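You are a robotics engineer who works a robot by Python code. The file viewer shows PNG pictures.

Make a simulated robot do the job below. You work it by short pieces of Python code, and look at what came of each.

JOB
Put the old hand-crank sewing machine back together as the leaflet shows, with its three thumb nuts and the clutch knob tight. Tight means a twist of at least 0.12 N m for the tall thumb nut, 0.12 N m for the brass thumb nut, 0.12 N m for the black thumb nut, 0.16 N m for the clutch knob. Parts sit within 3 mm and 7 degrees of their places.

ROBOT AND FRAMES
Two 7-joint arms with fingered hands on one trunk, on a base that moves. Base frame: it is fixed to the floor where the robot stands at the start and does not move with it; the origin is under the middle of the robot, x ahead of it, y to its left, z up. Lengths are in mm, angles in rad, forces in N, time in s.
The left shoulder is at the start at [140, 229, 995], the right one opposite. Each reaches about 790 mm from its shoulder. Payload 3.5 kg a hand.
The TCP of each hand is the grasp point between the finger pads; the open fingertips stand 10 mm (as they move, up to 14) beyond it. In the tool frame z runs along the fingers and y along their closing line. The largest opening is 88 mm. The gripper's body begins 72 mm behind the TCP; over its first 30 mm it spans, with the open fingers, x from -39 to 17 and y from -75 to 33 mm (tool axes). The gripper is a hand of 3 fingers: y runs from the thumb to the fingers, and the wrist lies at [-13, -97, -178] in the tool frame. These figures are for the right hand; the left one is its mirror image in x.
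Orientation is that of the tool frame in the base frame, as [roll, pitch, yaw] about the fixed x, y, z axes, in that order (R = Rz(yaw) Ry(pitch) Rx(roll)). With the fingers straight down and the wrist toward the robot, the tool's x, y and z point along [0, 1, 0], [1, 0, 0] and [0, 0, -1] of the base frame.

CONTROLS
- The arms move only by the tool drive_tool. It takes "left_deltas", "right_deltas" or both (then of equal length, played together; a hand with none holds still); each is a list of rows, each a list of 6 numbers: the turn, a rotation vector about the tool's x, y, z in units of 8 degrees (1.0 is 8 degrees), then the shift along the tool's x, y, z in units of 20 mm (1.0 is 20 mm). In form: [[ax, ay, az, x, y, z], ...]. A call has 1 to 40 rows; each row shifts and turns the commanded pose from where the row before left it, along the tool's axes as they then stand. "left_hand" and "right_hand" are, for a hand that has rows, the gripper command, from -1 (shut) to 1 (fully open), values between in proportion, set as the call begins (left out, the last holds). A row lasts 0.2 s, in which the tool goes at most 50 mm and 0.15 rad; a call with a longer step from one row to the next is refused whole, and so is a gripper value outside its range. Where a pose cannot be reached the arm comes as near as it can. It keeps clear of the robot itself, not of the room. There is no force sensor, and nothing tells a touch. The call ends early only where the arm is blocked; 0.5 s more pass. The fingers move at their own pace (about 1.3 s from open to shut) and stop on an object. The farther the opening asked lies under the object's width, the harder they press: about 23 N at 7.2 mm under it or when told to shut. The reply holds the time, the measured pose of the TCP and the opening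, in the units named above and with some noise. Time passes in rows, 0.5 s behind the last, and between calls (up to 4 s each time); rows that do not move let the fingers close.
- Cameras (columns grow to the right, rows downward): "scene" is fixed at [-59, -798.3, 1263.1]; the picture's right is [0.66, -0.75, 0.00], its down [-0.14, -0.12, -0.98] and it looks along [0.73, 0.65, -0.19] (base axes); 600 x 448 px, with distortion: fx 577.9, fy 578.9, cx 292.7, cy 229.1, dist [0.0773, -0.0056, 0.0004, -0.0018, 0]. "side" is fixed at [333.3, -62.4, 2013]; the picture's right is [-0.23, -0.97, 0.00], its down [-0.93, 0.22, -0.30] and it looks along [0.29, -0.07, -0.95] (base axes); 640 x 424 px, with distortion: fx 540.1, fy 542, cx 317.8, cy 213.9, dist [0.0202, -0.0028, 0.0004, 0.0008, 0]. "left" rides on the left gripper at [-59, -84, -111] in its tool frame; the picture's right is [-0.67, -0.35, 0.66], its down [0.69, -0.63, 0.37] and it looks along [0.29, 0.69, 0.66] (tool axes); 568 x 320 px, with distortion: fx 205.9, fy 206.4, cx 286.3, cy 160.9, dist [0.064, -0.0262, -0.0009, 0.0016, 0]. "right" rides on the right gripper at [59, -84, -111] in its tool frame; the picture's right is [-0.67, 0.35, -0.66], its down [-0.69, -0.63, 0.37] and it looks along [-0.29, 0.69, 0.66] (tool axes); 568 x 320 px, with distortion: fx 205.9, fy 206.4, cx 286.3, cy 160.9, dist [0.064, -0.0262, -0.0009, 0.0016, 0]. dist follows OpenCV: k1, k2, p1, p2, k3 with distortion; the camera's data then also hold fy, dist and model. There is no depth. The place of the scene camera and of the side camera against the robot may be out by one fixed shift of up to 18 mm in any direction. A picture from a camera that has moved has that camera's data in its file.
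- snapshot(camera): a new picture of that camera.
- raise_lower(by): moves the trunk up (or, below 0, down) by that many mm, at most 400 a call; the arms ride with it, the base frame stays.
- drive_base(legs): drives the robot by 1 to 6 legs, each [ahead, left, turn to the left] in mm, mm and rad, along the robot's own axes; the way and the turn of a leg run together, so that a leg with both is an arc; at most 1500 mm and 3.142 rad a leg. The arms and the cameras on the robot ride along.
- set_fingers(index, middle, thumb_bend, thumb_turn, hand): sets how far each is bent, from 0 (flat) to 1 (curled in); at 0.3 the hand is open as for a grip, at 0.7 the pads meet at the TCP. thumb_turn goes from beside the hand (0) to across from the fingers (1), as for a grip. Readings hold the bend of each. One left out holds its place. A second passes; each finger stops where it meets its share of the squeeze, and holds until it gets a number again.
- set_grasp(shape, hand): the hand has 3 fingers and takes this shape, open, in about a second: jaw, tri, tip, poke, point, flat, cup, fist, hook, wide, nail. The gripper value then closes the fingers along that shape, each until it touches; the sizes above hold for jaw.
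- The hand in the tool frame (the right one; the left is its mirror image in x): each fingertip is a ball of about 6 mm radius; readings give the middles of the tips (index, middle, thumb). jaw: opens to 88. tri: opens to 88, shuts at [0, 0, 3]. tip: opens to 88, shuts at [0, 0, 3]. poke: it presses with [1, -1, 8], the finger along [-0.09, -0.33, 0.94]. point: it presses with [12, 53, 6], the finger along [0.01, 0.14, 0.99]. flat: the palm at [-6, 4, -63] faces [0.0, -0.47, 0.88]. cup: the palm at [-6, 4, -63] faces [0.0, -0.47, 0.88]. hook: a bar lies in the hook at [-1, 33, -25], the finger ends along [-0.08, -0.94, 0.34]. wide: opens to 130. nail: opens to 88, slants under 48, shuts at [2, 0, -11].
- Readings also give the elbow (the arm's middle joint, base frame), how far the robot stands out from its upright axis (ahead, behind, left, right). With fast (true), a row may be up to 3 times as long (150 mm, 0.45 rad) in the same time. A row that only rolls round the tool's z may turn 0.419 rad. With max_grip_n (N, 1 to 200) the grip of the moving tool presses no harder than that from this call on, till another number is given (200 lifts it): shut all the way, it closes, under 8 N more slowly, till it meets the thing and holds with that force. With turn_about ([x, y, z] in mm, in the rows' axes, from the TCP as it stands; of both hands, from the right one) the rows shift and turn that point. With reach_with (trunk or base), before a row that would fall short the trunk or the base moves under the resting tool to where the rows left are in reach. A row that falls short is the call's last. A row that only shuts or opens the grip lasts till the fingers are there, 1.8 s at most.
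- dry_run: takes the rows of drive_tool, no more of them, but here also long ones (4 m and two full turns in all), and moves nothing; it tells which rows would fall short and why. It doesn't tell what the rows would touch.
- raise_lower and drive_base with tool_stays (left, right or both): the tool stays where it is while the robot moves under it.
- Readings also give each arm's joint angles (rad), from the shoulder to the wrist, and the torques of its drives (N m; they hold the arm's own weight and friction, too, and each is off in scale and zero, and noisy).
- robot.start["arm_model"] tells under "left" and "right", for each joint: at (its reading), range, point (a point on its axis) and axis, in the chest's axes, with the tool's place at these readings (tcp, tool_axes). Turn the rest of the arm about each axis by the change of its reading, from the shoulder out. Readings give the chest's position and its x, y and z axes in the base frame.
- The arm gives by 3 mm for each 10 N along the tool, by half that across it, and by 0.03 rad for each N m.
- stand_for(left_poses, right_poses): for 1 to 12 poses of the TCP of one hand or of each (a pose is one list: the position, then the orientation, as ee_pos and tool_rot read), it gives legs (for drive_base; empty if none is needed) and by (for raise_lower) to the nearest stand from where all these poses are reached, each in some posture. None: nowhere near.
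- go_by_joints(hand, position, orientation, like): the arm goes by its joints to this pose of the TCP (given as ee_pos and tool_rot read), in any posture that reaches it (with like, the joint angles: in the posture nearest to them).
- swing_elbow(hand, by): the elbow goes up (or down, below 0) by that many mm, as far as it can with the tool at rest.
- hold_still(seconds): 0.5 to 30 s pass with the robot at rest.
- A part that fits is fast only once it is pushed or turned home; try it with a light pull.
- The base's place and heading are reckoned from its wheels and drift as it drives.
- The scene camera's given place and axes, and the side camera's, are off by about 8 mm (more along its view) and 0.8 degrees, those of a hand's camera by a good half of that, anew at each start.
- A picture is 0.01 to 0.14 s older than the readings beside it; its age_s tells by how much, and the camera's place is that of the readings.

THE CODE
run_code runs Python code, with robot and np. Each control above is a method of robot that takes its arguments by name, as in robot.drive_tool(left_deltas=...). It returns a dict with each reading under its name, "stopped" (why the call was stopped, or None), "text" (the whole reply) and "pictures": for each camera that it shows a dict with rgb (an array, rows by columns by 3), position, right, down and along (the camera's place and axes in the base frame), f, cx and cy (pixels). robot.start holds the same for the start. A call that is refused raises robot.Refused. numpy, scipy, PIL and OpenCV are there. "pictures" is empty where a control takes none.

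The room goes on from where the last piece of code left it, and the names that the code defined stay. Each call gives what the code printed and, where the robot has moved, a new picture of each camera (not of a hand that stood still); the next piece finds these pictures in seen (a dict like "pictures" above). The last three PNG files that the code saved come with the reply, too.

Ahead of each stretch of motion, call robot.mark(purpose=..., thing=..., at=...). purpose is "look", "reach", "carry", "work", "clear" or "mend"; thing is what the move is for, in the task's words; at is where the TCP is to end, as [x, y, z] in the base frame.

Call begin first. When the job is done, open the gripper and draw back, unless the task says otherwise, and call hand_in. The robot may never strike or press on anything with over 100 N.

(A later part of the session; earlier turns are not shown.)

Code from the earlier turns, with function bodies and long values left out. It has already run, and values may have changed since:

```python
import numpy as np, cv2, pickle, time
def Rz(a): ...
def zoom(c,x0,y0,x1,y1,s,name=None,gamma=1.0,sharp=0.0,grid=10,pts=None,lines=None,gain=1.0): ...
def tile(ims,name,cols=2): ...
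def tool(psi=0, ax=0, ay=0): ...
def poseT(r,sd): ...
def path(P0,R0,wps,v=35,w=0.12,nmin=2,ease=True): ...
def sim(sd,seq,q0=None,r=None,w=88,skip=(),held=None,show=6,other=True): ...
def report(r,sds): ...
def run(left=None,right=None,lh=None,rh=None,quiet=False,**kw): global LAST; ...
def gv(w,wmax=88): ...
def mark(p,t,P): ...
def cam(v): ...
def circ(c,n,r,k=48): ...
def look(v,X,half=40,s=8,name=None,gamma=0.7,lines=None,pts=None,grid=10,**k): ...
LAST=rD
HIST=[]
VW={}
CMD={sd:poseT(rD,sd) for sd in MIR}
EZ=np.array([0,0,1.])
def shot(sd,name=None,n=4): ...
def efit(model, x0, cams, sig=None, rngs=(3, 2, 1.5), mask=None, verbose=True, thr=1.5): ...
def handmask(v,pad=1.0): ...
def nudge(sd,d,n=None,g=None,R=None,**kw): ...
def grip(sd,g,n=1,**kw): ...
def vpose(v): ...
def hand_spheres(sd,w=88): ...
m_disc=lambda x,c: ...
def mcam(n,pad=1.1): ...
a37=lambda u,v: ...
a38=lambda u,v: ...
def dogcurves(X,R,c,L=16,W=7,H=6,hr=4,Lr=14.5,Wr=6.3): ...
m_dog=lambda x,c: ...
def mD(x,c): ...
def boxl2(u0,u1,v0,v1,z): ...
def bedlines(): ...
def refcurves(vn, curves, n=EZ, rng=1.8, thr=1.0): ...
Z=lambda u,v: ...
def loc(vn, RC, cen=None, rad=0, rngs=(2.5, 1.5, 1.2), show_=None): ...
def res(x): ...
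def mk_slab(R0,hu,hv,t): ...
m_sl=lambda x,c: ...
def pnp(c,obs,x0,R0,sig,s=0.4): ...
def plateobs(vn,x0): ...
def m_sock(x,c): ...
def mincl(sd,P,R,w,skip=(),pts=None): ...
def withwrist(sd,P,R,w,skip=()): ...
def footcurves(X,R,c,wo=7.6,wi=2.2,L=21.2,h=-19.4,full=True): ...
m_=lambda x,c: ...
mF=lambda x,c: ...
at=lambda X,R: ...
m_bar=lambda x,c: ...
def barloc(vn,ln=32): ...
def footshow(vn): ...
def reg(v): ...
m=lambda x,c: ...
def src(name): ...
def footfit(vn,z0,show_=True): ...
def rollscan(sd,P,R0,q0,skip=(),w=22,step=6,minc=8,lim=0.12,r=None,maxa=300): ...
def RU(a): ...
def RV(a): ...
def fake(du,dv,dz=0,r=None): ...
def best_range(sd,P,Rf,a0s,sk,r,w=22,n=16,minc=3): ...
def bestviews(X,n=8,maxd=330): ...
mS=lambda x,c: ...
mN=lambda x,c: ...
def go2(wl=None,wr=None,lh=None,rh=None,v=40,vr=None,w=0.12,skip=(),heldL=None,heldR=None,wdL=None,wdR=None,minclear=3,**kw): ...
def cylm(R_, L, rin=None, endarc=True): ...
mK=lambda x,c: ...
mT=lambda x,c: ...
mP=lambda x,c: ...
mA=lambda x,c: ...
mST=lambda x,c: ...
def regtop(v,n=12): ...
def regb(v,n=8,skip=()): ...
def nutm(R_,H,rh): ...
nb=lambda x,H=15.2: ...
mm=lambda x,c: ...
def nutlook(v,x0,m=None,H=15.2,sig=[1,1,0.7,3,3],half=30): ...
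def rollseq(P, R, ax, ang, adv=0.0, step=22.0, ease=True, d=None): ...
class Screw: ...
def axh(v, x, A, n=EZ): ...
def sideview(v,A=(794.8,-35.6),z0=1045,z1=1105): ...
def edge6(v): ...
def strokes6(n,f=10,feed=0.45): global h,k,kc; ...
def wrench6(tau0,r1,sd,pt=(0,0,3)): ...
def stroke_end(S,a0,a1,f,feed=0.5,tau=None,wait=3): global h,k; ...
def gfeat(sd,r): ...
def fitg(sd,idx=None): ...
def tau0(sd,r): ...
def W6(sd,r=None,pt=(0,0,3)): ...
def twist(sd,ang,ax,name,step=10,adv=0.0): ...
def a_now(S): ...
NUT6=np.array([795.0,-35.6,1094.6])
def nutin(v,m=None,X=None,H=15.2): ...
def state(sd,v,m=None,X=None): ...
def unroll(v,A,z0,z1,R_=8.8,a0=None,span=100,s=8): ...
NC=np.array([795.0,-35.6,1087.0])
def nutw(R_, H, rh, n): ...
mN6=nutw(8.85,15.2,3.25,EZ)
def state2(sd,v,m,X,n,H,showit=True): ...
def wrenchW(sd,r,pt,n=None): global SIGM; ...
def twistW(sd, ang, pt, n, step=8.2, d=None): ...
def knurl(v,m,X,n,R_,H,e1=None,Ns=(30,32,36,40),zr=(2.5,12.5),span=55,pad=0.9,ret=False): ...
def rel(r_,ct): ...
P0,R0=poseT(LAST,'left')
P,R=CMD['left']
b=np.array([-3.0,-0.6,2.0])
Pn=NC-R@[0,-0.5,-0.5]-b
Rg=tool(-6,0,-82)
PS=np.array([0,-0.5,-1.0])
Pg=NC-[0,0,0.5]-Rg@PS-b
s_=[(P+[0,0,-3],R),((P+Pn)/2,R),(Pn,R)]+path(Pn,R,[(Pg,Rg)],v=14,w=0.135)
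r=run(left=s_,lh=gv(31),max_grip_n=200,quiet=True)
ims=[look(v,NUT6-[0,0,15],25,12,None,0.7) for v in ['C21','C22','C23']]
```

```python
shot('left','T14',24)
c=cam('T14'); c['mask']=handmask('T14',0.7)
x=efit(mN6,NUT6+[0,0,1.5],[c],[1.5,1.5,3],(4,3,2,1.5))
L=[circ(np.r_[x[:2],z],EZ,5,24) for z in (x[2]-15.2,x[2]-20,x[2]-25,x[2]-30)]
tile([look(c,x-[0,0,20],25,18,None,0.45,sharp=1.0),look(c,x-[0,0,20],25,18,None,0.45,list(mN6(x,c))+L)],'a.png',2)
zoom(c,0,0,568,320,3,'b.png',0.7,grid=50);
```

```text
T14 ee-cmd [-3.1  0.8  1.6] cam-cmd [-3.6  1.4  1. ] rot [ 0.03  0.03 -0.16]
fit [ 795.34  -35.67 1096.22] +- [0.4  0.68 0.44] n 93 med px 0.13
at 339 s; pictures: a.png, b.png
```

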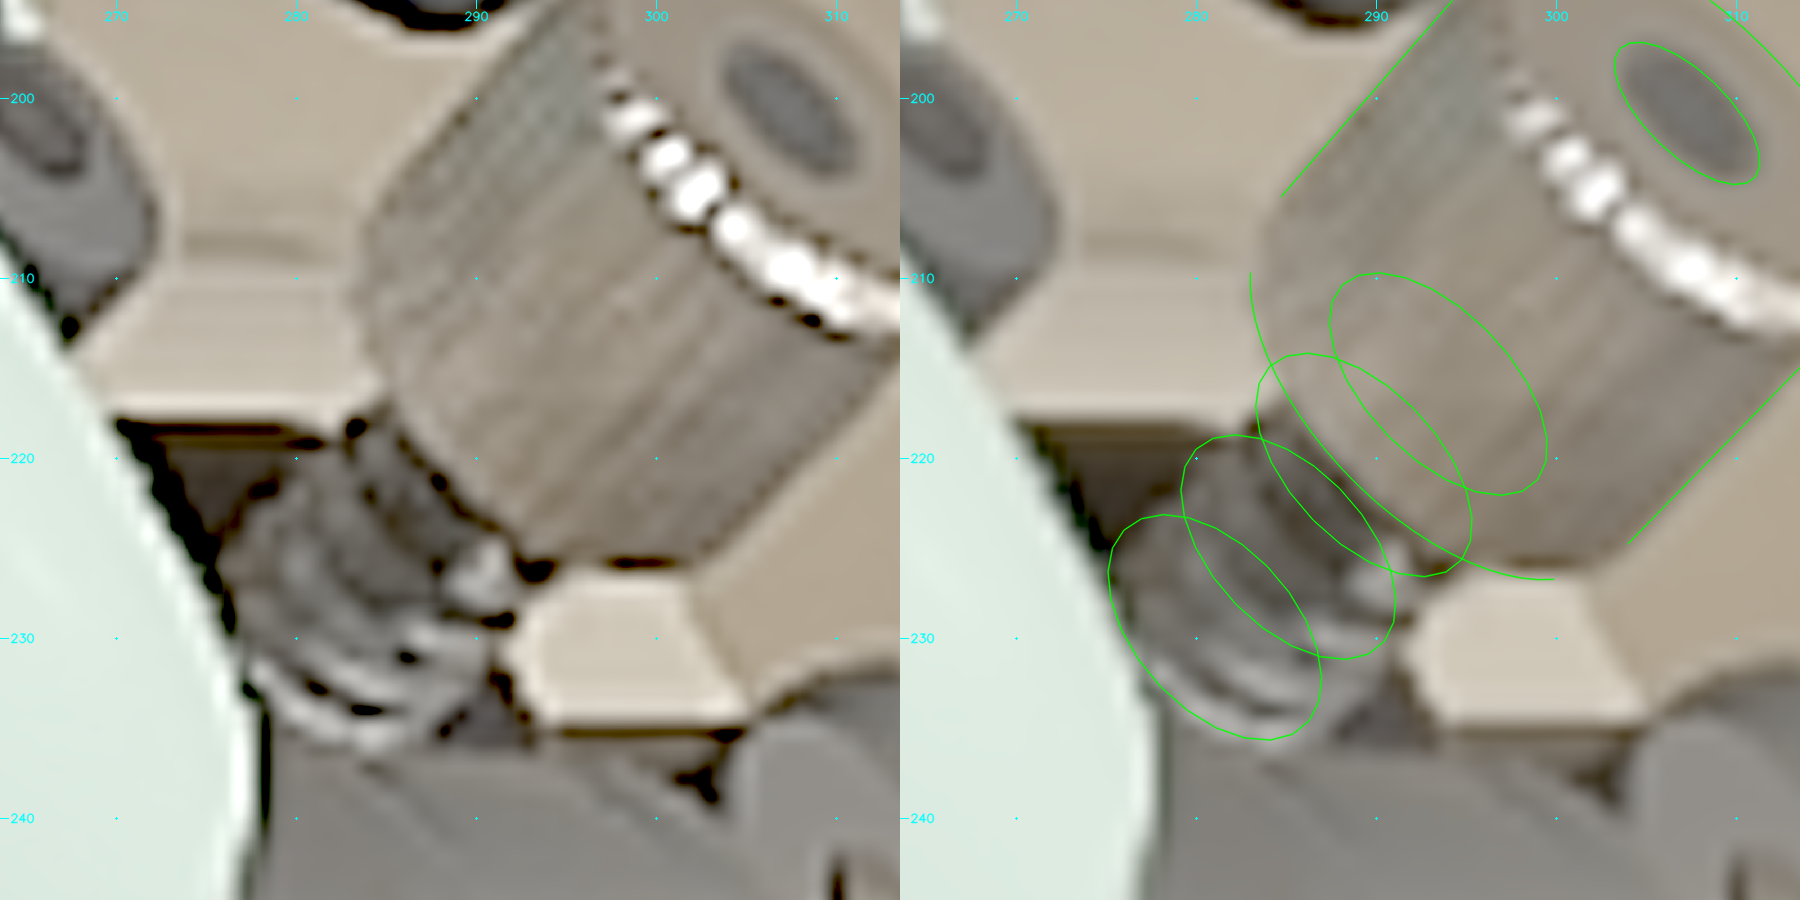

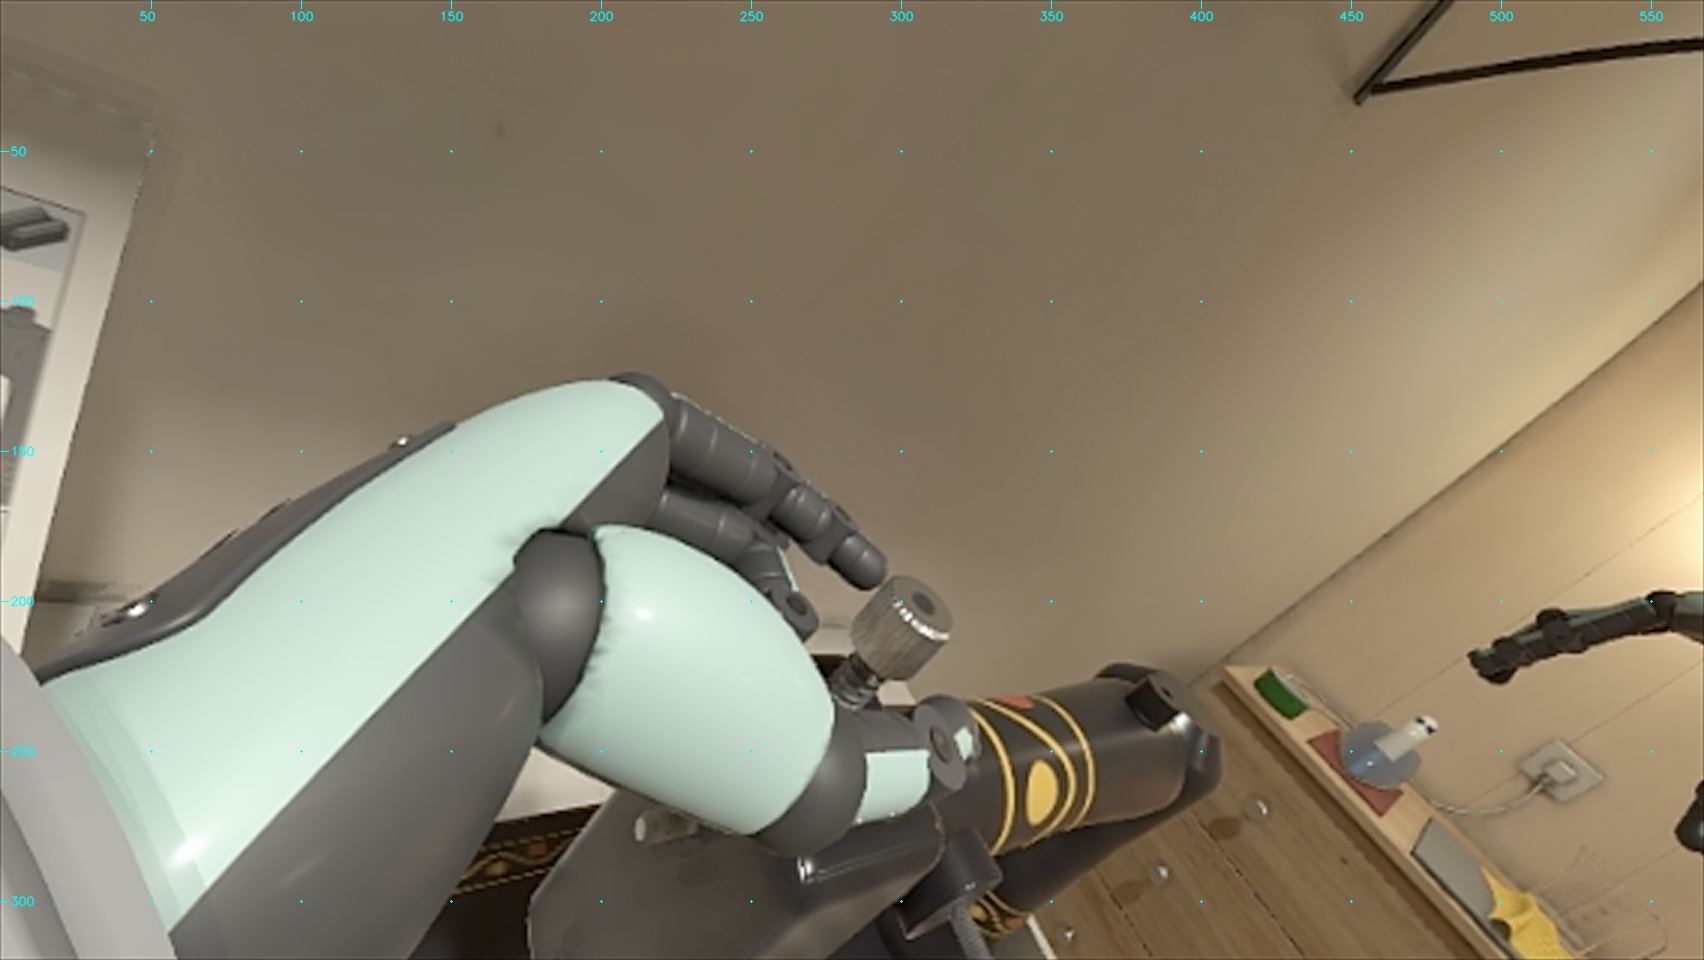

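```python
XN=x.copy()
print(knurl('T14',mN6,XN,EZ,8.85,15.2,Ns=(28,30,32)))
for v in ['T7','T8','T9','T10']:
    try: print(v,VW[v]['r']['left_width'],knurl(v,mN6,NUT6,EZ,8.85,15.2,Ns=(30,)))
    except Exception as e: print(v,e)
P,R=vpose('T14'); print('centre in tool',R.T@(XN-[0,0,7.6]-P), 'axis in tool',R.T@EZ)
print(LAST['left_fingertips'],LAST['left_width'])
AXN=EZ
print(wrenchW('left',LAST,[0,0,0]).round(2),SIGM)
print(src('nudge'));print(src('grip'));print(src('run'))
```

```text
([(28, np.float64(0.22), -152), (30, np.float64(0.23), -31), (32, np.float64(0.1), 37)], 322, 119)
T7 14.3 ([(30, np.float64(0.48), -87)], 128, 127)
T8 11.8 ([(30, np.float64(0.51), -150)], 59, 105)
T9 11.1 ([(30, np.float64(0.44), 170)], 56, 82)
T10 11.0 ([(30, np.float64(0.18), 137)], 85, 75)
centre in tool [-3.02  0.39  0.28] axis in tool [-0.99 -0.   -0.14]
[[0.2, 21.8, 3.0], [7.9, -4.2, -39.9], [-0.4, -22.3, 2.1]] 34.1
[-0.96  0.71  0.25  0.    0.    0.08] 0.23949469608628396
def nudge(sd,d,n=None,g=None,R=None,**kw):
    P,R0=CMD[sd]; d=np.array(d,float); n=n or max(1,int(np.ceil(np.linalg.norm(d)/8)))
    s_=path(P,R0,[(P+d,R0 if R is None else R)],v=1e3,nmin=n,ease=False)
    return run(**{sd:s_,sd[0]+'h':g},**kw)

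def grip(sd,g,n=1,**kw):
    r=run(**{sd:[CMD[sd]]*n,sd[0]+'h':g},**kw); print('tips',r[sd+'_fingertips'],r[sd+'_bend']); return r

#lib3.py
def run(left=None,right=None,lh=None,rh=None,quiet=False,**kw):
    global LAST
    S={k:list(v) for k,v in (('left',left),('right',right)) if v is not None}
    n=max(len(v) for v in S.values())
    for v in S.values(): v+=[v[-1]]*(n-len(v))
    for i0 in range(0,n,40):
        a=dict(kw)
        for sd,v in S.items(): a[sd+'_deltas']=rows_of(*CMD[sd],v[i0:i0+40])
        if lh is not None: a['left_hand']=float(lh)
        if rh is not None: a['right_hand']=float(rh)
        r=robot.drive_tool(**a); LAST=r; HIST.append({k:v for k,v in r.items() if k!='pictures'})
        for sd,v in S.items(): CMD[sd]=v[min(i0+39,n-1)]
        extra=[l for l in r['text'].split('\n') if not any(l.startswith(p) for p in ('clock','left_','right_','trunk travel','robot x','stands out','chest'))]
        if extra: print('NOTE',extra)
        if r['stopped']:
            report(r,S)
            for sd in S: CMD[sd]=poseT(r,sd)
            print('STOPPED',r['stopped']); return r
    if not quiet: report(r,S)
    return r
at 339 s; pictures: none, as the robot has not moved
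```

```python
mark('work','tall thumb nut',XN-[0,0,7.6])
P,R=CMD['left']
nudge('left',R@np.array([-2.5,0.9,1.8]),n=1,g=gv(22),quiet=True)
r=grip('left',-1,1,max_grip_n=200)
ct,w6=state2('left','T15',mN6,XN,EZ,15.2)
print(knurl('T15',mN6,XN,EZ,8.85,15.2,Ns=(30,)))
```

```text
NOTE ["left joints allow a turn about the tool's z of: [0.349, -2.094]"]
NOTE ["left joints allow a turn about the tool's z of: [0.349, -2.094]"]
left P [ 794.9  -42.2 1087.9] err [-4.2 -4.   1.3] rot [ 0.2 -0.  -0.3] w 14.5 q [ 0.73  0.43 -0.54  1.91  1.04 -0.75  1.64] elb [560. 352. 976.] stop None
tips [[-1.0, 8.4, 0.5], [6.9, -3.8, -45.6], [-0.7, -9.8, 0.9]] [0.7, 0.98, 0.63, 1.0]
T15 ee-cmd [-4.2 -4.   1.3] cam-cmd [-6.3 -3.6  0.8] rot [ 0.16  0.02 -0.42]
  centre in tool [ 0.2  0.6 -5.9] F tool [-1.  -2.5  7. ] M axis 0.23 14.5 [[-1.0, 8.4, 0.5], [-0.7, -9.8, 0.9]]
([(30, np.float64(0.25), -141)], 241, 121)
at 340 s; pictures: scene, left, side, a.png
```

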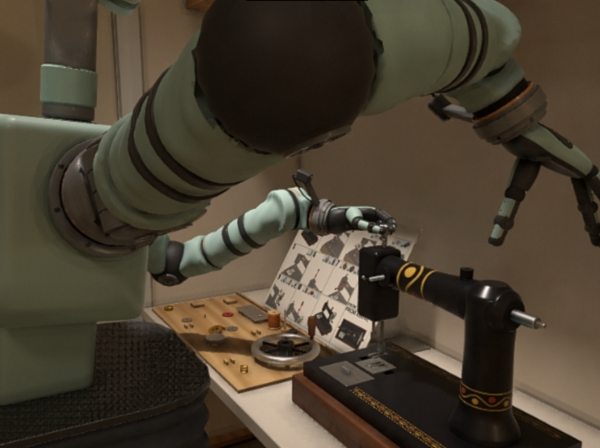

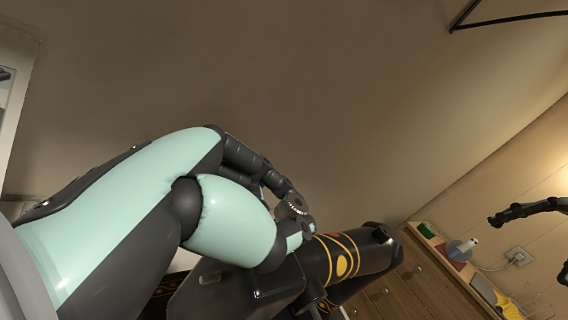

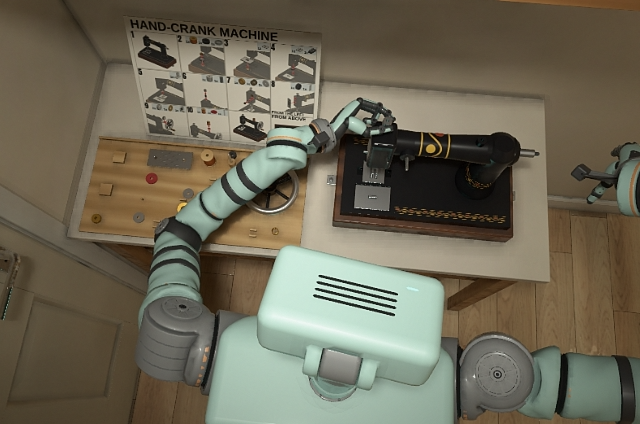

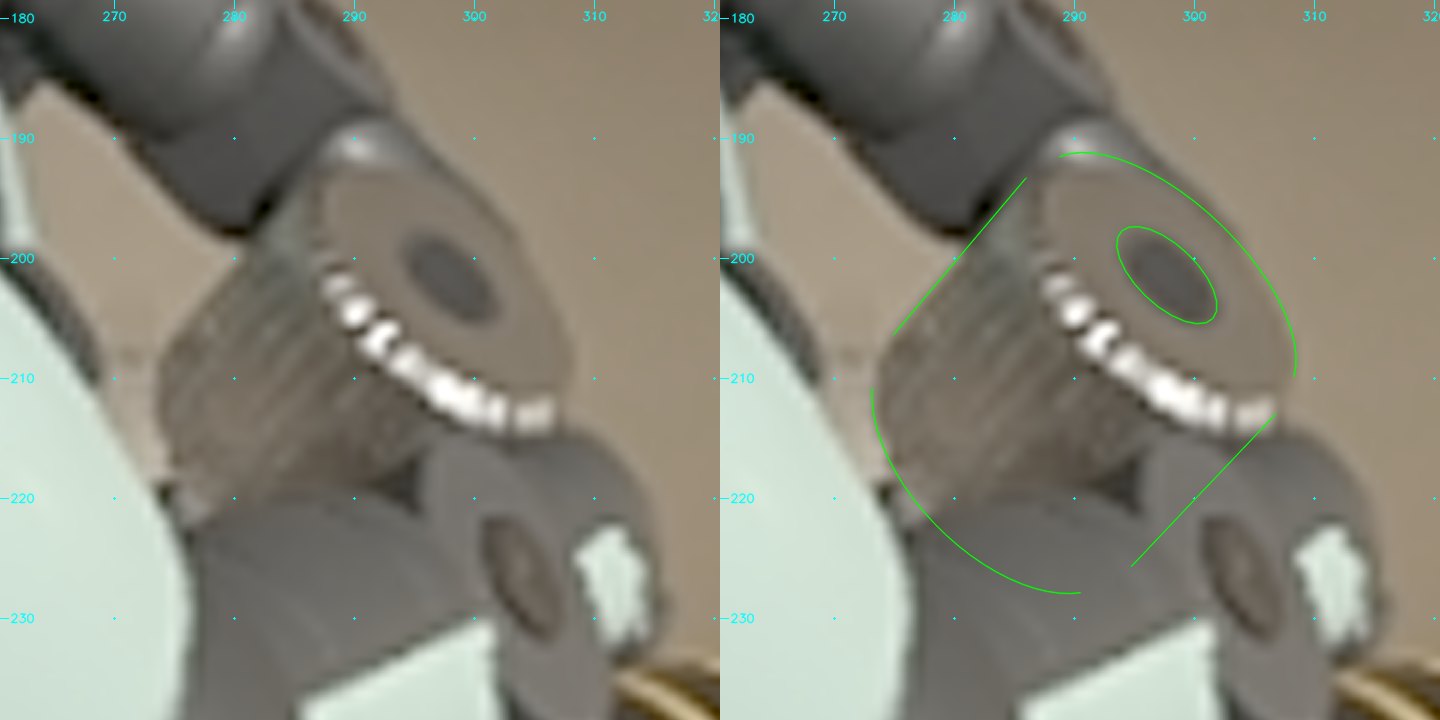

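```python
P,R=CMD['left']; fw=R[:,2]*[1,1,0]; fw/=np.linalg.norm(fw)
nudge('left',R[:,1]*8-fw*6,n=2,quiet=True)
ct,w6=state2('left','T16',mN6,XN,EZ,15.2,False)
print(knurl('T16',mN6,XN,EZ,8.85,15.2,Ns=(30,)))
AXC=XN-[0,0,7.6]-np.array([-3.3,1.1,1.3])
P,R=CMD['left']; pt=R.T@(AXC-P); print(pt)
if abs(ct[2]+3.5)<4 and abs(ct[1])<4:
    twistW('left',16,pt,-EZ)
    ct,w6=state2('left','T17',mN6,XN,EZ,15.2)
    print(knurl('T17',mN6,XN,EZ,8.85,15.2,Ns=(30,)))
```

```text
NOTE ["left joints allow a turn about the tool's z of: [0.349, -2.094]"]
T16 ee-cmd [-9.7 -7.2  0.3] cam-cmd [-10.4  -7.9   1.6] rot [ 0.15 -0.48 -0.32]
  centre in tool [ 0.6 -3.3 -4.7] F tool [ -0.9 -10.4  15.7] M axis -0.34 12.2 [[-1.6, 5.4, 0.9], [-1.4, -13.9, 2.8]]
([(30, np.float64(0.4), -128)], 103, 120)
[-1.36 -8.58  4.43]
NOTE ["left joints allow a turn about the tool's z of: [1.745, -1.92]"]
T17 ee-cmd [-9.8 -6.   0.3] cam-cmd [-9.6 -5.5 -0.3] rot [-0.06 -0.34 -0.12]
  centre in tool [-0.1 -5.2 -4. ] F tool [ -1.2 -12.5  13. ] M axis 0.43 11.3 [[-2.8, 4.1, 0.2], [0.1, -16.3, 1.9]]
([(30, np.float64(0.37), -119)], 66, 103)
at 342 s; pictures: scene, left, side, a.png
```

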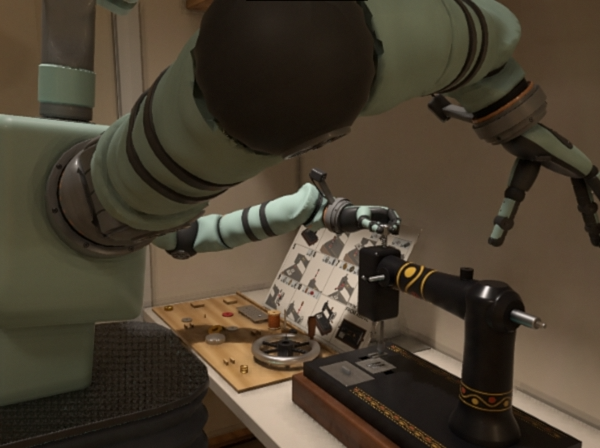

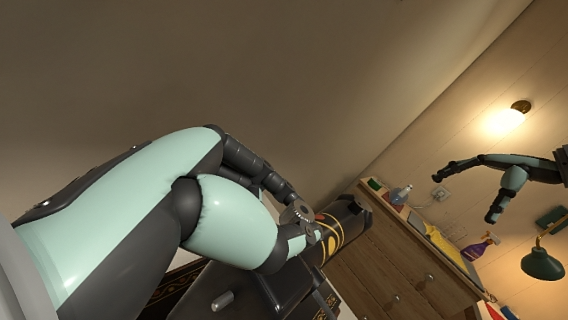

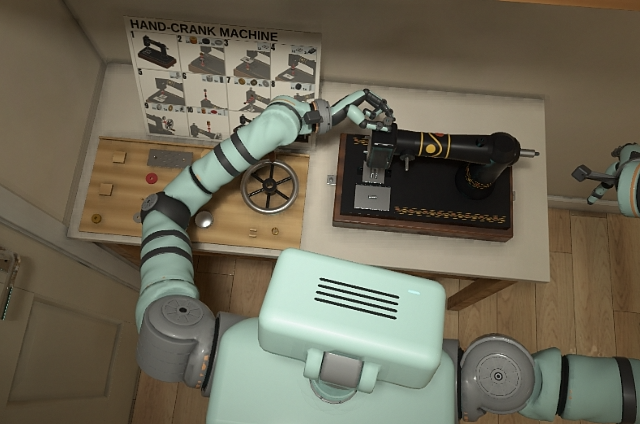

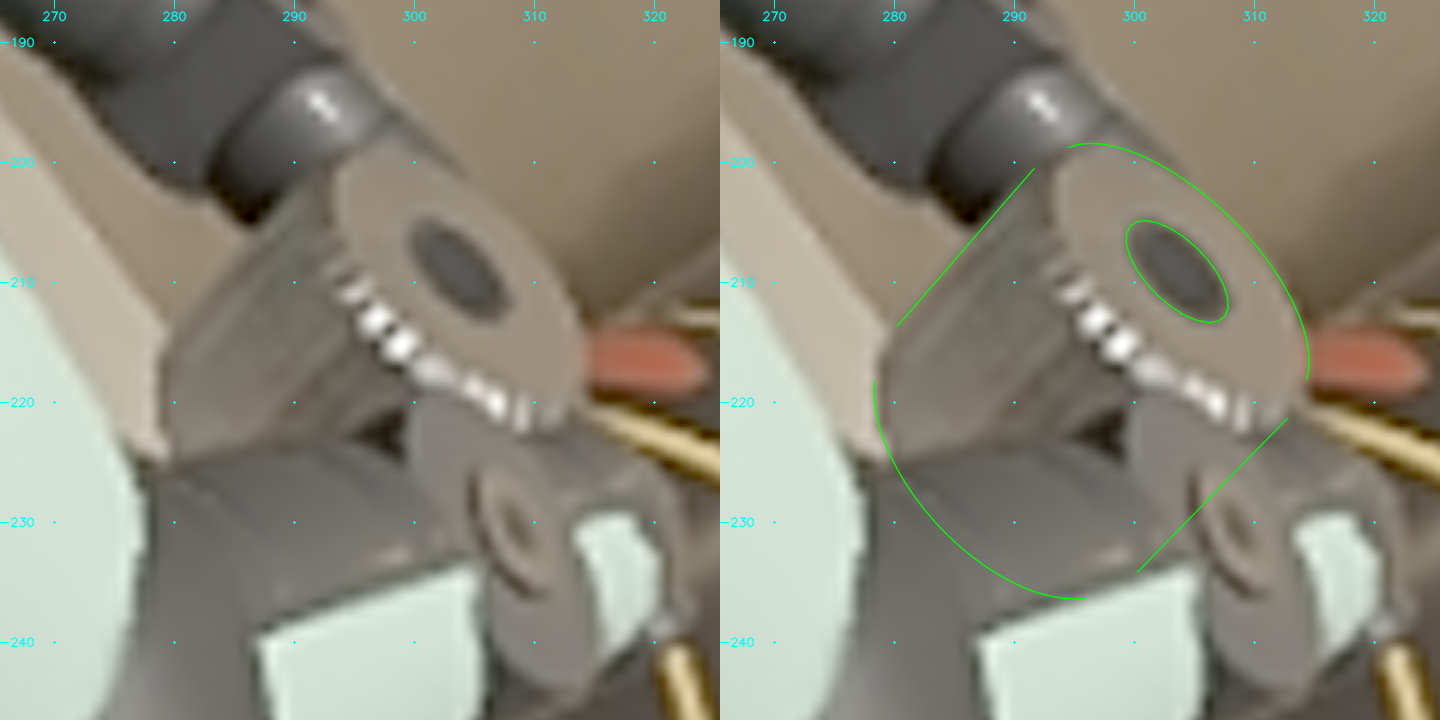

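```python
P,R=CMD['left']; pt=R.T@(AXC-P); fw=R[:,2]*[1,1,0]; fw/=np.linalg.norm(fw)
twistW('left',19,pt,-EZ,d=R[:,1]*2.0-fw*1.5)
ct,w6=state2('left','T18',mN6,XN,EZ,15.2)
print(knurl('T18',mN6,XN,EZ,8.85,15.2,Ns=(30,)),LAST['left_bend'])
```

```text
NOTE ["left joints allow a turn about the tool's z of: [1.047, -1.745]"]
T18 ee-cmd [-11.3  -4.7   1.7] cam-cmd [-11.4  -4.1   1. ] rot [ 0.12 -0.37  0.09]
  centre in tool [ 0.4 -7.5 -3.1] F tool [ 0.7 -7.4 17.3] M axis -0.31 11.4 [[-2.1, 2.8, 0.4], [-1.0, -17.6, 2.9]]
([(30, np.float64(0.39), -146)], 32, 83) [0.72, 1.0, 0.61, 1.0]
at 343 s; pictures: scene, left, side, a.png
```

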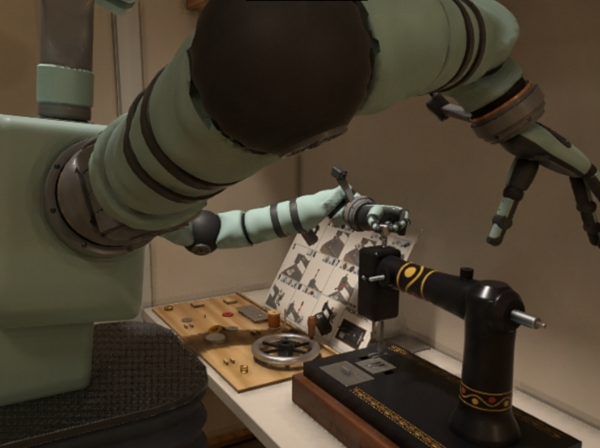

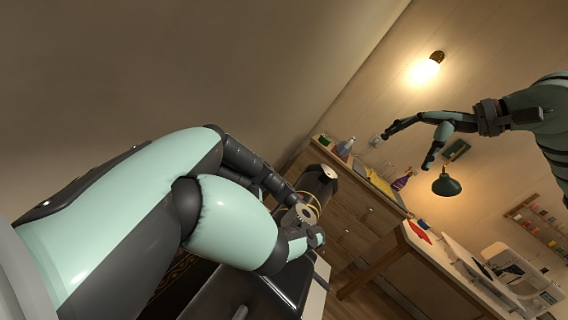

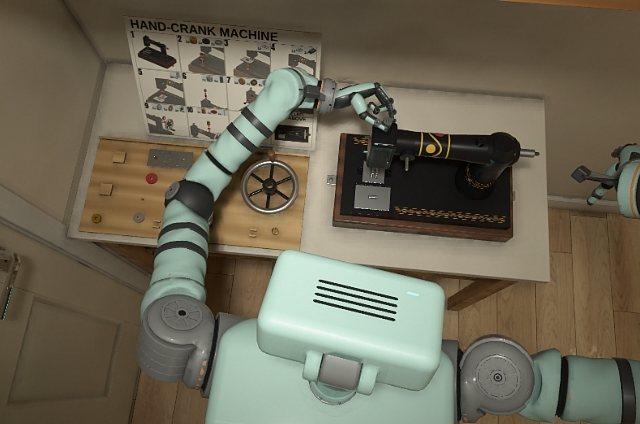

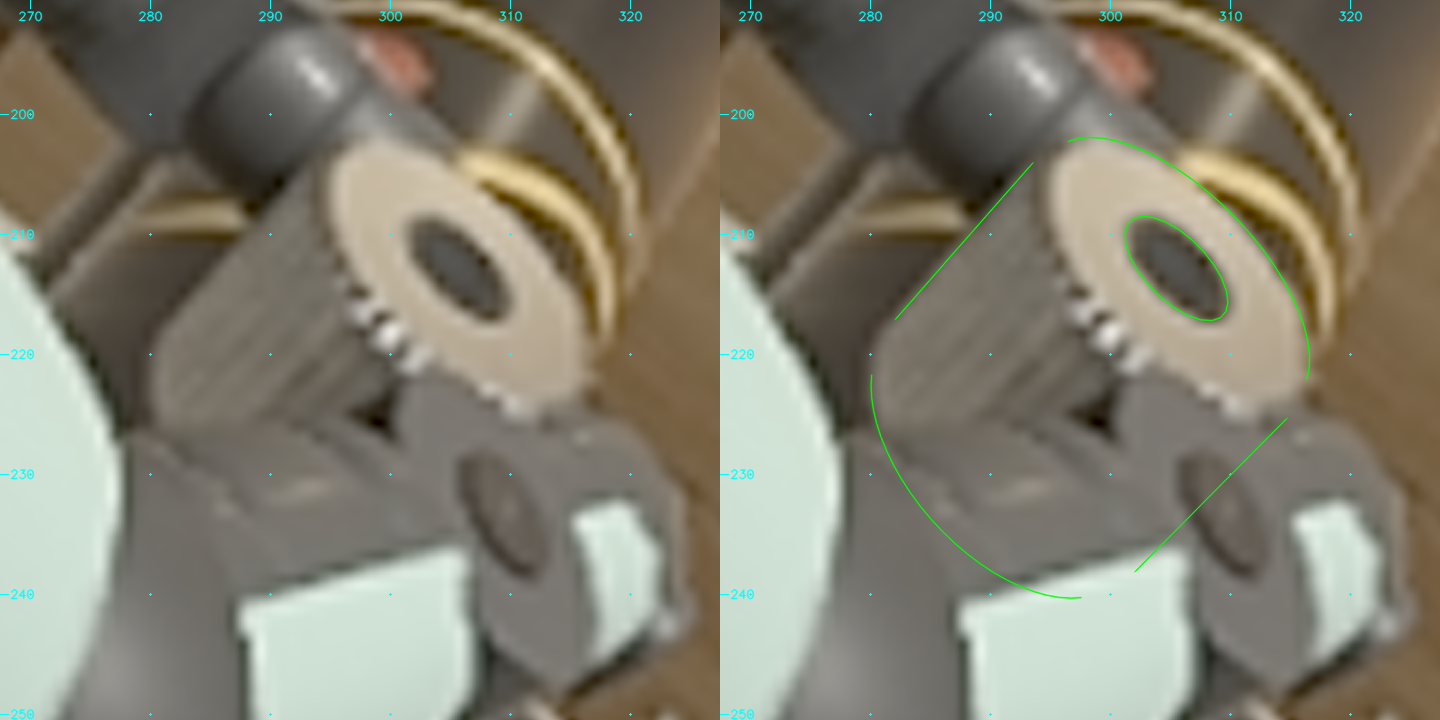

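```python
for r in HIST[-75:]:
    t=np.array(r['left_fingertips']); 
    print(r.get('clock'),r['left_width'],r['left_bend'],t[0],t[1],t[2],'d %.1f'%np.linalg.norm(t[0]-t[2]))
print([k for k in LAST.keys()])
```

```text
188.4 6.1 [0.68, 1.0, 0.67, 1.0] [-1.1  7.7  3.5] [  7.   -2.8 -49. ] [ 0.6 -8.9  2.2] d 16.7
189.4 5.7 [0.66, 1.0, 0.67, 1.0] [-1.1  9.1  3.1] [  7.   -2.8 -49. ] [ 3.  -8.4  1.6] d 18.0
190.2 5.7 [0.67, 1.0, 0.67, 1.0] [-1.1  9.1  3.1] [  7.   -2.8 -49. ] [ 0.  -8.5  1.7] d 17.7
190.7 5.1 [0.67, 1.0, 0.67, 1.0] [-1.1  9.1  3.1] [  7.   -2.8 -49. ] [ 0.  -8.5  1.7] d 17.7
191.5 11.4 [0.64, 1.0, 0.65, 1.0] [-0.7 11.1  2.9] [  7.   -2.8 -49. ] [  0.3 -11.3   2.2] d 22.4
196.1 28.1 [0.58, 0.93, 0.57, 1.0] [ 0.1 19.   3.1] [  6.7  -3.9 -40.4] [  0.2 -19.9   1.8] d 38.9
197.4 19.9 [0.6, 0.93, 0.61, 1.0] [ 0.3 16.3  2.8] [  6.4  -3.6 -40.6] [  0.2 -17.1   3.1] d 33.4
198.7 8.1 [0.68, 0.96, 0.66, 1.0] [-0.8  7.9  3.1] [  6.7  -2.5 -42.7] [ 0.4 -8.9  2.3] d 16.9
203.5 0.0 [0.69, 0.94, 0.7, 1.0] [-0.2  3.5  3.4] [  7.   -3.1 -41. ] [ 1.4 -5.   3.1] d 8.7
209.3 33.0 [0.54, 0.93, 0.55, 1.0] [-0.1 22.4  3.9] [  7.9  -3.6 -40. ] [  0.1 -24.7   1.5] d 47.2
210.2 78.9 [0.32, 0.35, 0.33, 0.98] [-5.2 47.4  3.7] [ 9.2 45.   3.1] [  0.2 -48.9   1.8] d 96.5
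212.6 25.3 [0.6, 0.59, 0.59, 1.0] [-5.5 17.2  2.8] [ 8.2 17.1  2.3] [ -0.1 -18.7   1.8] d 36.3
213.5 9.1 [0.67, 0.67, 0.66, 1.0] [-5.6  9.7  3.7] [9.  9.  3.2] [  0.3 -10.2   2.3] d 20.8
214.2 4.9 [0.69, 0.69, 0.67, 1.0] [-5.3  8.3  2.7] [9.2 6.4 2.9] [-0.6 -7.4  2.2] d 16.4
215.4 4.7 [0.7, 0.7, 0.68, 1.0] [-5.3  8.3  2.7] [10.5  6.4  3. ] [-0.6 -7.4  2.2] d 16.4
218.6 3.6 [0.7, 0.7, 0.68, 1.0] [-5.3  6.6  2.8] [9.8 5.4 3. ] [ 0.3 -9.2  1.5] d 16.8
219.3 3.9 [0.7, 0.7, 0.68, 1.0] [-5.3  6.6  2.8] [9.8 5.4 3. ] [ 0.3 -9.2  1.5] d 16.8
220.2 2.5 [0.68, 0.7, 0.69, 1.0] [-4.6  8.2  3.7] [9.8 5.4 3. ] [-0.6 -8.7  3.9] d 17.4
221.5 2.8 [0.68, 0.7, 0.68, 1.0] [-5.3  6.8  2.6] [9.8 5.4 3. ] [ 0.7 -7.5  1.7] d 15.5
223.0 27.4 [0.56, 0.56, 0.58, 1.0] [-5.4 21.1  3.7] [ 9.5 21.1  3.4] [ -0.6 -21.8   3. ] d 43.2
227.5 26.7 [0.57, 0.57, 0.58, 1.0] [-4.8 20.   3.9] [ 9.8 20.   2.8] [  0.  -19.6   3. ] d 39.9
228.6 26.7 [0.57, 0.57, 0.58, 1.0] [-4.8 20.   3.9] [ 9.8 20.   2.8] [  0.  -19.6   3. ] d 39.9
229.7 9.1 [0.67, 0.64, 0.66, 1.0] [-5.1  8.5  2.3] [10.5 12.8  3.2] [  0.7 -12.    2.8] d 21.3
230.8 9.9 [0.68, 0.64, 0.66, 1.0] [-5.1  8.5  2.3] [ 8.4 12.7  2.4] [ -0.6 -11.2   1.9] d 20.2
231.9 9.9 [0.68, 0.64, 0.66, 1.0] [-5.1  8.5  2.3] [ 8.4 12.7  2.4] [ -0.6 -11.2   1.9] d 20.2
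233.1 23.8 [0.59, 0.58, 0.6, 1.0] [-5.  17.7  2.6] [ 9.7 18.7  3.6] [ -0.7 -18.7   2.8] d 36.7
233.8 24.3 [0.59, 0.58, 0.59, 1.0] [-5.  17.7  2.6] [ 9.7 18.7  3.6] [ -0.7 -18.7   2.8] d 36.7
234.9 11.7 [0.64, 0.66, 0.64, 1.0] [-5.2 13.   4.6] [ 9.  10.9  4.4] [ -0.4 -13.    2.6] d 26.5
235.9 12.0 [0.65, 0.66, 0.64, 1.0] [-6.1 11.2  2.7] [ 9.5 10.1  4.1] [ -0.4 -13.    2.6] d 24.9
240.1 11.5 [0.65, 0.66, 0.65, 1.0] [-6.1 11.2  2.7] [8.6 9.1 3.1] [  0.5 -11.6   2.3] d 23.7
241.0 11.5 [0.65, 0.66, 0.65, 1.0] [-6.1 11.2  2.7] [8.6 9.1 3.1] [  0.5 -11.6   2.3] d 23.7
241.6 11.7 [0.65, 0.67, 0.65, 1.0] [-6.1 11.2  2.7] [8.6 9.1 3.1] [  0.5 -11.6   2.3] d 23.7
244.2 12.2 [0.65, 0.67, 0.64, 1.0] [-5.4 11.4  2.8] [8.8 9.9 4.6] [  1.2 -11.3   2.1] d 23.7
247.7 28.3 [0.58, 0.57, 0.57, 1.0] [-6.4 19.9  3. ] [10.1 20.   2.8] [ -0.3 -20.7   1.9] d 41.1
251.6 13.5 [0.66, 0.68, 0.63, 1.0] [-4.5 11.5  2.7] [9.  9.1 3.5] [ -0.7 -11.2   1.9] d 23.0
255.1 28.7 [0.57, 0.58, 0.57, 1.0] [-4.5 20.2  2.2] [ 8.5 19.1  2.8] [ -0.1 -20.8   3. ] d 41.2
258.6 12.1 [0.65, 0.66, 0.64, 1.0] [-4.8 11.   4.3] [ 9.  10.9  2.9] [ -1.1 -11.8   2.2] d 23.2
262.7 28.7 [0.58, 0.58, 0.56, 1.0] [-4.8 20.1  2.6] [ 9.4 20.   3. ] [  0.3 -19.9   1.9] d 40.3
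266.4 11.9 [0.65, 0.67, 0.65, 1.0] [-5.  11.8  3.1] [ 9.5 10.8  2.9] [ -3.1 -11.4   1.7] d 23.3
269.9 25.8 [0.59, 0.58, 0.59, 1.0] [-4.8 19.3  3.6] [ 8.7 18.6  3.3] [  0.  -20.3   2.9] d 39.9
273.8 12.8 [0.64, 0.66, 0.66, 1.0] [-5.3 13.5  3. ] [ 9.9 11.1  1.9] [ -1.2 -10.4   1.7] d 24.3
277.5 25.9 [0.58, 0.58, 0.58, 1.0] [-4.4 19.4  2.6] [ 9.6 19.6  2.9] [ -0.3 -20.5   1.1] d 40.1
281.3 12.1 [0.64, 0.66, 0.65, 1.0] [-5.3 13.4  3.6] [ 9.5 10.4  3.8] [ -1.4 -11.5   1.9] d 25.3
284.8 25.1 [0.58, 0.58, 0.58, 1.0] [-4.9 19.2  4.2] [ 9.5 18.7  4.4] [ -0.4 -19.9   3.3] d 39.4
288.5 0.7 [0.71, 0.71, 0.75, 0.96] [-5.4  4.1  2.2] [7.9 3.7 3. ] [-11.2   2.7  -1.4] d 7.0
290.6 28.3 [0.57, 0.57, 0.57, 1.0] [-5.2 20.4  3. ] [ 9.2 20.6  2.9] [  1.6 -21.4   2.6] d 42.4
292.7 28.3 [0.57, 0.57, 0.57, 1.0] [-5.2 20.4  3. ] [ 9.2 20.6  2.9] [  1.6 -21.4   2.6] d 42.4
293.8 10.1 [0.64, 0.66, 0.65, 1.0] [-4.7 12.8  3.7] [9.  9.3 3.4] [ -0.5 -12.9   3.1] d 26.0
294.9 9.5 [0.66, 0.67, 0.65, 1.0] [-5.7 10.7  3.2] [10.7 10.3  3.3] [  0.1 -12.2   1.4] d 23.7
296.4 9.6 [0.65, 0.67, 0.65, 1.0] [-5.7 10.7  3.2] [10.7 10.3  3.3] [ -1.  -11.2   2. ] d 22.4
300.1 26.1 [0.59, 0.58, 0.58, 1.0] [-4.6 17.9  2.5] [ 9.3 18.9  2.7] [ -0.1 -20.6   1.6] d 38.8
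303.8 10.1 [0.65, 0.7, 0.65, 1.0] [-3.5 11.9  3. ] [8.5 7.2 3.1] [ -1.3 -12.5   2.4] d 24.5
307.4 26.7 [0.59, 0.58, 0.58, 1.0] [-4.7 18.7  2.8] [ 8.9 19.7  2.4] [ -0.7 -20.5   1.7] d 39.4
310.9 8.5 [0.65, 0.71, 0.66, 1.0] [-6.3 11.4  2.4] [9.  5.5 2. ] [ 5.7 -8.6  0.9] d 23.4
314.4 24.8 [0.59, 0.58, 0.6, 1.0] [-4.8 18.9  3.5] [ 8.4 18.8  3.9] [  0.2 -18.6   3.8] d 37.8
317.7 5.0 [0.65, 0.71, 0.69, 1.0] [-3.8 10.6  4. ] [8.3 5.1 1.5] [ 5.5 -6.5  1.2] d 19.7
320.3 26.8 [0.58, 0.59, 0.58, 1.0] [-5.7 18.5  3.1] [ 9.5 18.1  2.5] [  0.2 -18.5   1.6] d 37.5
322.1 9.9 [0.65, 0.67, 0.65, 1.0] [-5.5 11.6  4.5] [ 9.1 10.1  3. ] [ -1.  -11.9   2.2] d 24.0
323.0 8.0 [0.66, 0.69, 0.65, 1.0] [-7.3 10.4  2.7] [10.7  8.6  2.5] [ -3.3 -11.6   1.5] d 22.4
323.8 7.5 [0.66, 0.7, 0.65, 0.99] [-8.1 10.   2.9] [9.8 6.6 3. ] [-5.  -9.9  2.5] d 20.1
326.7 36.8 [0.54, 0.54, 0.53, 1.0] [-5.2 24.4  3.2] [ 8.4 23.6  2.6] [ -0.1 -24.7   1.9] d 49.4
327.6 83.7 [0.31, 0.9, 0.33, 0.98] [ 0.3 49.2  2.4] [  7.9  -3.  -36.5] [  0.  -49.9   0.4] d 99.1
330.9 30.9 [0.55, 0.93, 0.56, 1.0] [ 0.1 22.1  2.6] [  7.9  -2.3 -39.4] [  0.4 -22.4   3.4] d 44.5
332.2 14.3 [0.66, 0.95, 0.63, 1.0] [-6.8  9.8  3.1] [  8.6  -3.1 -42. ] [ -0.8 -13.6   2.2] d 24.2
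333.3 11.8 [0.68, 1.0, 0.64, 1.0] [-1.4  9.1  2. ] [  8.5  -2.1 -48. ] [ -2.1 -12.2   2.4] d 21.3
334.4 11.1 [0.68, 1.0, 0.64, 1.0] [-1.4  9.1  2. ] [  8.2  -2.5 -50.3] [ -3.1 -10.4   2. ] d 19.6
335.0 11.0 [0.65, 1.0, 0.65, 1.0] [ 0.  11.3  3.8] [  8.2  -2.5 -50.3] [ -2.7 -10.4   2.1] d 21.9
335.7 10.6 [0.65, 1.0, 0.65, 1.0] [ 0.  11.3  3.8] [  8.2  -2.5 -50.3] [ -0.6 -10.    1.8] d 21.4
335.9 10.6 [0.65, 1.0, 0.65, 1.0] [ 0.  11.3  3.8] [  8.2  -2.5 -50.3] [ -0.6 -10.    1.8] d 21.4
338.6 34.1 [0.55, 0.94, 0.54, 1.0] [ 0.2 21.8  3. ] [  7.9  -4.2 -39.9] [ -0.4 -22.3   2.1] d 44.1
339.3 25.2 [0.6, 0.94, 0.58, 1.0] [ 0.5 17.1  2.6] [  6.6  -4.  -40.1] [ -0.1 -16.6   2.2] d 33.7
340.2 14.5 [0.7, 0.98, 0.63, 1.0] [-1.   8.4  0.5] [  6.9  -3.8 -45.6] [-0.7 -9.8  0.9] d 18.2
340.9 12.2 [0.71, 1.0, 0.62, 1.0] [-1.6  5.4  0.9] [  6.8  -2.6 -48.6] [ -1.4 -13.9   2.8] d 19.4
341.8 11.3 [0.72, 1.0, 0.61, 1.0] [-2.8  4.1  0.2] [  6.8  -2.6 -48.6] [  0.1 -16.3   1.9] d 20.7
342.8 11.4 [0.72, 1.0, 0.61, 1.0] [-2.1  2.8  0.4] [  6.8  -2.6 -48.6] [ -1.  -17.6   2.9] d 20.6
['stopped', 'text', 'clock', 'left_ee_pos', 'left_tool_rot', 'left_width', 'left_shape', 'left_bend', 'left_fingertips', 'left_joint angles', 'left_joint torques', 'left_elbow', 'right_ee_pos', 'right_tool_rot', 'right_width', 'right_shape', 'right_bend', 'right_fingertips', 'right_joint angles', 'right_joint torques', 'right_elbow', "left joints allow a turn about the tool's z of", 'trunk travel left (down, up)', 'robot x, y, heading', 'stands out', 'chest position', 'chest axes', 'pictures']
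at 343 s; pictures: none, as the robot has not moved
```

```python
rs=[robot.snapshot(camera='left') for i in range(30)]
print(rs[0].keys())
if 'left_joint torques' in rs[0]:
    T_=np.array([r['left_joint torques'] for r in rs]); print(T_.mean(0),T_.std(0)); print(tau0('left',LAST))
print(rs[0]['text'][:1500])
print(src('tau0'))
```

```text
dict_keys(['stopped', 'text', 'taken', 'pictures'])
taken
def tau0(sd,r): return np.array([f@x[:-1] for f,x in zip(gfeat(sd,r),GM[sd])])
at 343 s; pictures: none, as the robot has not moved
```

```python
D=[]
for a,b in zip(HIST[:-1],HIST[1:]):
    if 'right_joint torques' in a and 'right_joint torques' in b:
        if np.abs(np.array(a['right_joint angles'])-b['right_joint angles']).max()<0.012 and np.abs(np.array(a['chest position'])-b['chest position']).max()<3:
            D.append(np.array(b['right_joint torques'])-a['right_joint torques'])
D=np.array(D); print(len(D),(D.std(0)/2**.5).round(3))
for r in HIST[-14:]:
    print(r['clock'],np.array(r['left_joint angles']),np.array(r['left_joint torques']),(np.array(r['left_joint torques'])-tau0('left',r)).round(2),r['right_joint torques'][4:])
print(robot.start['arm_model']['left'])
```

```text
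165 [0.3  0.25 0.15 0.2  0.03 0.03 0.03]
327.6 [ 1.62  0.63 -1.    1.57  1.92 -1.42  0.56] [13.85  4.17  6.18 -0.31  0.01  0.3   0.  ] [ 0.08 -0.21  0.17 -0.21  0.02  0.03  0.03] [-0.33, -0.1, -0.11]
330.9 [ 1.07  0.71 -0.82  1.95  1.09 -0.87  1.91] [11.64  3.95  5.81  1.73 -0.15  0.34 -0.01] [-0.43 -0.11  0.    0.08 -0.02 -0.01  0.01] [-0.35, -0.08, -0.11]
332.2 [ 1.06  0.71 -0.82  1.95  1.08 -0.87  1.9 ] [14.16  5.11  8.07  1.16 -0.65  0.55 -0.02] [ 2.09  1.05  2.26 -0.51 -0.53  0.2  -0.  ] [-0.35, -0.06, -0.16]
333.3 [ 1.17  0.7  -0.86  1.62  2.02 -0.82  0.89] [13.48  8.29  7.44 -0.05 -0.1   0.4  -0.01] [ 0.11  3.84  1.48 -1.59 -0.31 -0.03  0.01] [-0.37, 0.02, -0.09]
334.4 [ 1.27  0.48 -0.77  1.15  2.56 -1.43  0.51] [14.7  13.29  7.49 -3.08 -0.65  0.36 -0.13] [-0.32  9.02  2.53 -5.22 -1.12  0.01 -0.11] [-0.33, -0.08, -0.1]
335.0 [ 1.31  0.41 -0.73  0.99  2.65 -1.64  0.49] [14.35 12.97  6.6  -1.94 -0.42 -0.15 -0.17] [-1.11  8.74  2.14 -4.3  -0.93 -0.49 -0.15] [-0.39, -0.16, -0.09]
335.7 [ 1.3   0.38 -0.66  1.    2.6  -1.68  0.54] [20.41 11.84 10.9  -0.17  1.66  1.97  0.23] [ 4.93  7.72  6.64 -2.78  1.15  1.62  0.25] [-0.37, -0.09, -0.13]
335.9 [ 1.3   0.38 -0.66  0.99  2.6  -1.68  0.54] [20.19 12.21 10.81  0.31  1.56  2.11  0.23] [ 4.71  8.1   6.55 -2.3   1.05  1.76  0.25] [-0.38, -0.11, -0.15]
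338.6 [ 0.72  0.45 -0.53  1.92  1.05 -0.74  1.63] [10.51  1.95  4.09  3.16  0.    0.43 -0.03] [-0.35 -0.46  0.02 -0.29 -0.03 -0.03 -0.02] [-0.49, -0.06, -0.08]
339.3 [ 0.73  0.44 -0.53  1.91  1.05 -0.75  1.64] [11.17  1.95  3.97  3.07 -0.04  0.41 -0.06] [ 0.24 -0.38 -0.08 -0.38 -0.07 -0.05 -0.05] [-0.44, -0.04, -0.09]
340.2 [ 0.73  0.43 -0.54  1.91  1.04 -0.75  1.64] [10.02  4.64  6.56  1.91 -0.51  0.29 -0.02] [-0.9   2.34  2.51 -1.54 -0.54 -0.17 -0.01] [-0.41, -0.06, -0.13]
340.9 [ 0.73  0.44 -0.54  1.89  1.07 -0.72  1.61] [ 9.64  9.14 11.7  -1.76 -1.88  0.33  0.2 ] [-1.42  6.68  7.56 -5.2  -1.91 -0.13  0.21] [-0.42, -0.02, -0.09]
341.8 [ 0.89  0.55 -0.65  1.68  1.84 -0.65  0.98] [12.17  9.64  9.94 -3.33 -0.91  1.78  0.14] [-0.14  6.17  4.93 -6.23 -1.11  1.36  0.15] [-0.36, 0.01, -0.12]
342.8 [ 1.01  0.42 -0.56  1.32  2.37 -1.16  0.66] [14.55 11.04  9.89 -2.02 -0.13  2.75  0.24] [ 0.69  7.75  5.56 -5.23 -0.57  2.41  0.25] [-0.33, -0.08, -0.18]
{'at': [2.64714, 1.48562, -1.14057, 1.62001, 2.78886, -2.56005, 1.79804], 'range': [[-1.15192, 2.96706], [-0.40143, 2.56563], [-2.56563, 2.56563], [0.03491, 2.51327], [-2.86234, 2.86234], [-2.86234, 2.86234], [-3.00197, 3.00197]], 'point': [[35.3, 172.5, 0.1], [44.6, 228.9, 35.9], [60.4, 300.0, 89.3], [98.3, 448.5, 236.9], [105.3, 411.6, 325.2], [109.2, 286.8, 474.1], [156.4, 286.8, 445.9]], 'axis': [[0.0015, -0.9552, -0.2959], [-0.8822, -0.1406, 0.4493], [-0.1755, -0.7873, -0.591], [0.984, -0.1226, -0.1289], [-0.0204, 0.6422, -0.7663], [-0.8627, 0.1945, -0.4668], [-0.8579, -0.0001, 0.5139]], 'slides': [False, False, False, False, False, False, False], 'tcp': [265.8, 274.1, 345.7], 'tool_axes': [[-0.0004, 1.0, -0.0005], [0.9267, 0.0006, 0.3758], [0.3758, -0.0004, -0.9267]]}
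at 343 s; pictures: none, as the robot has not moved
```

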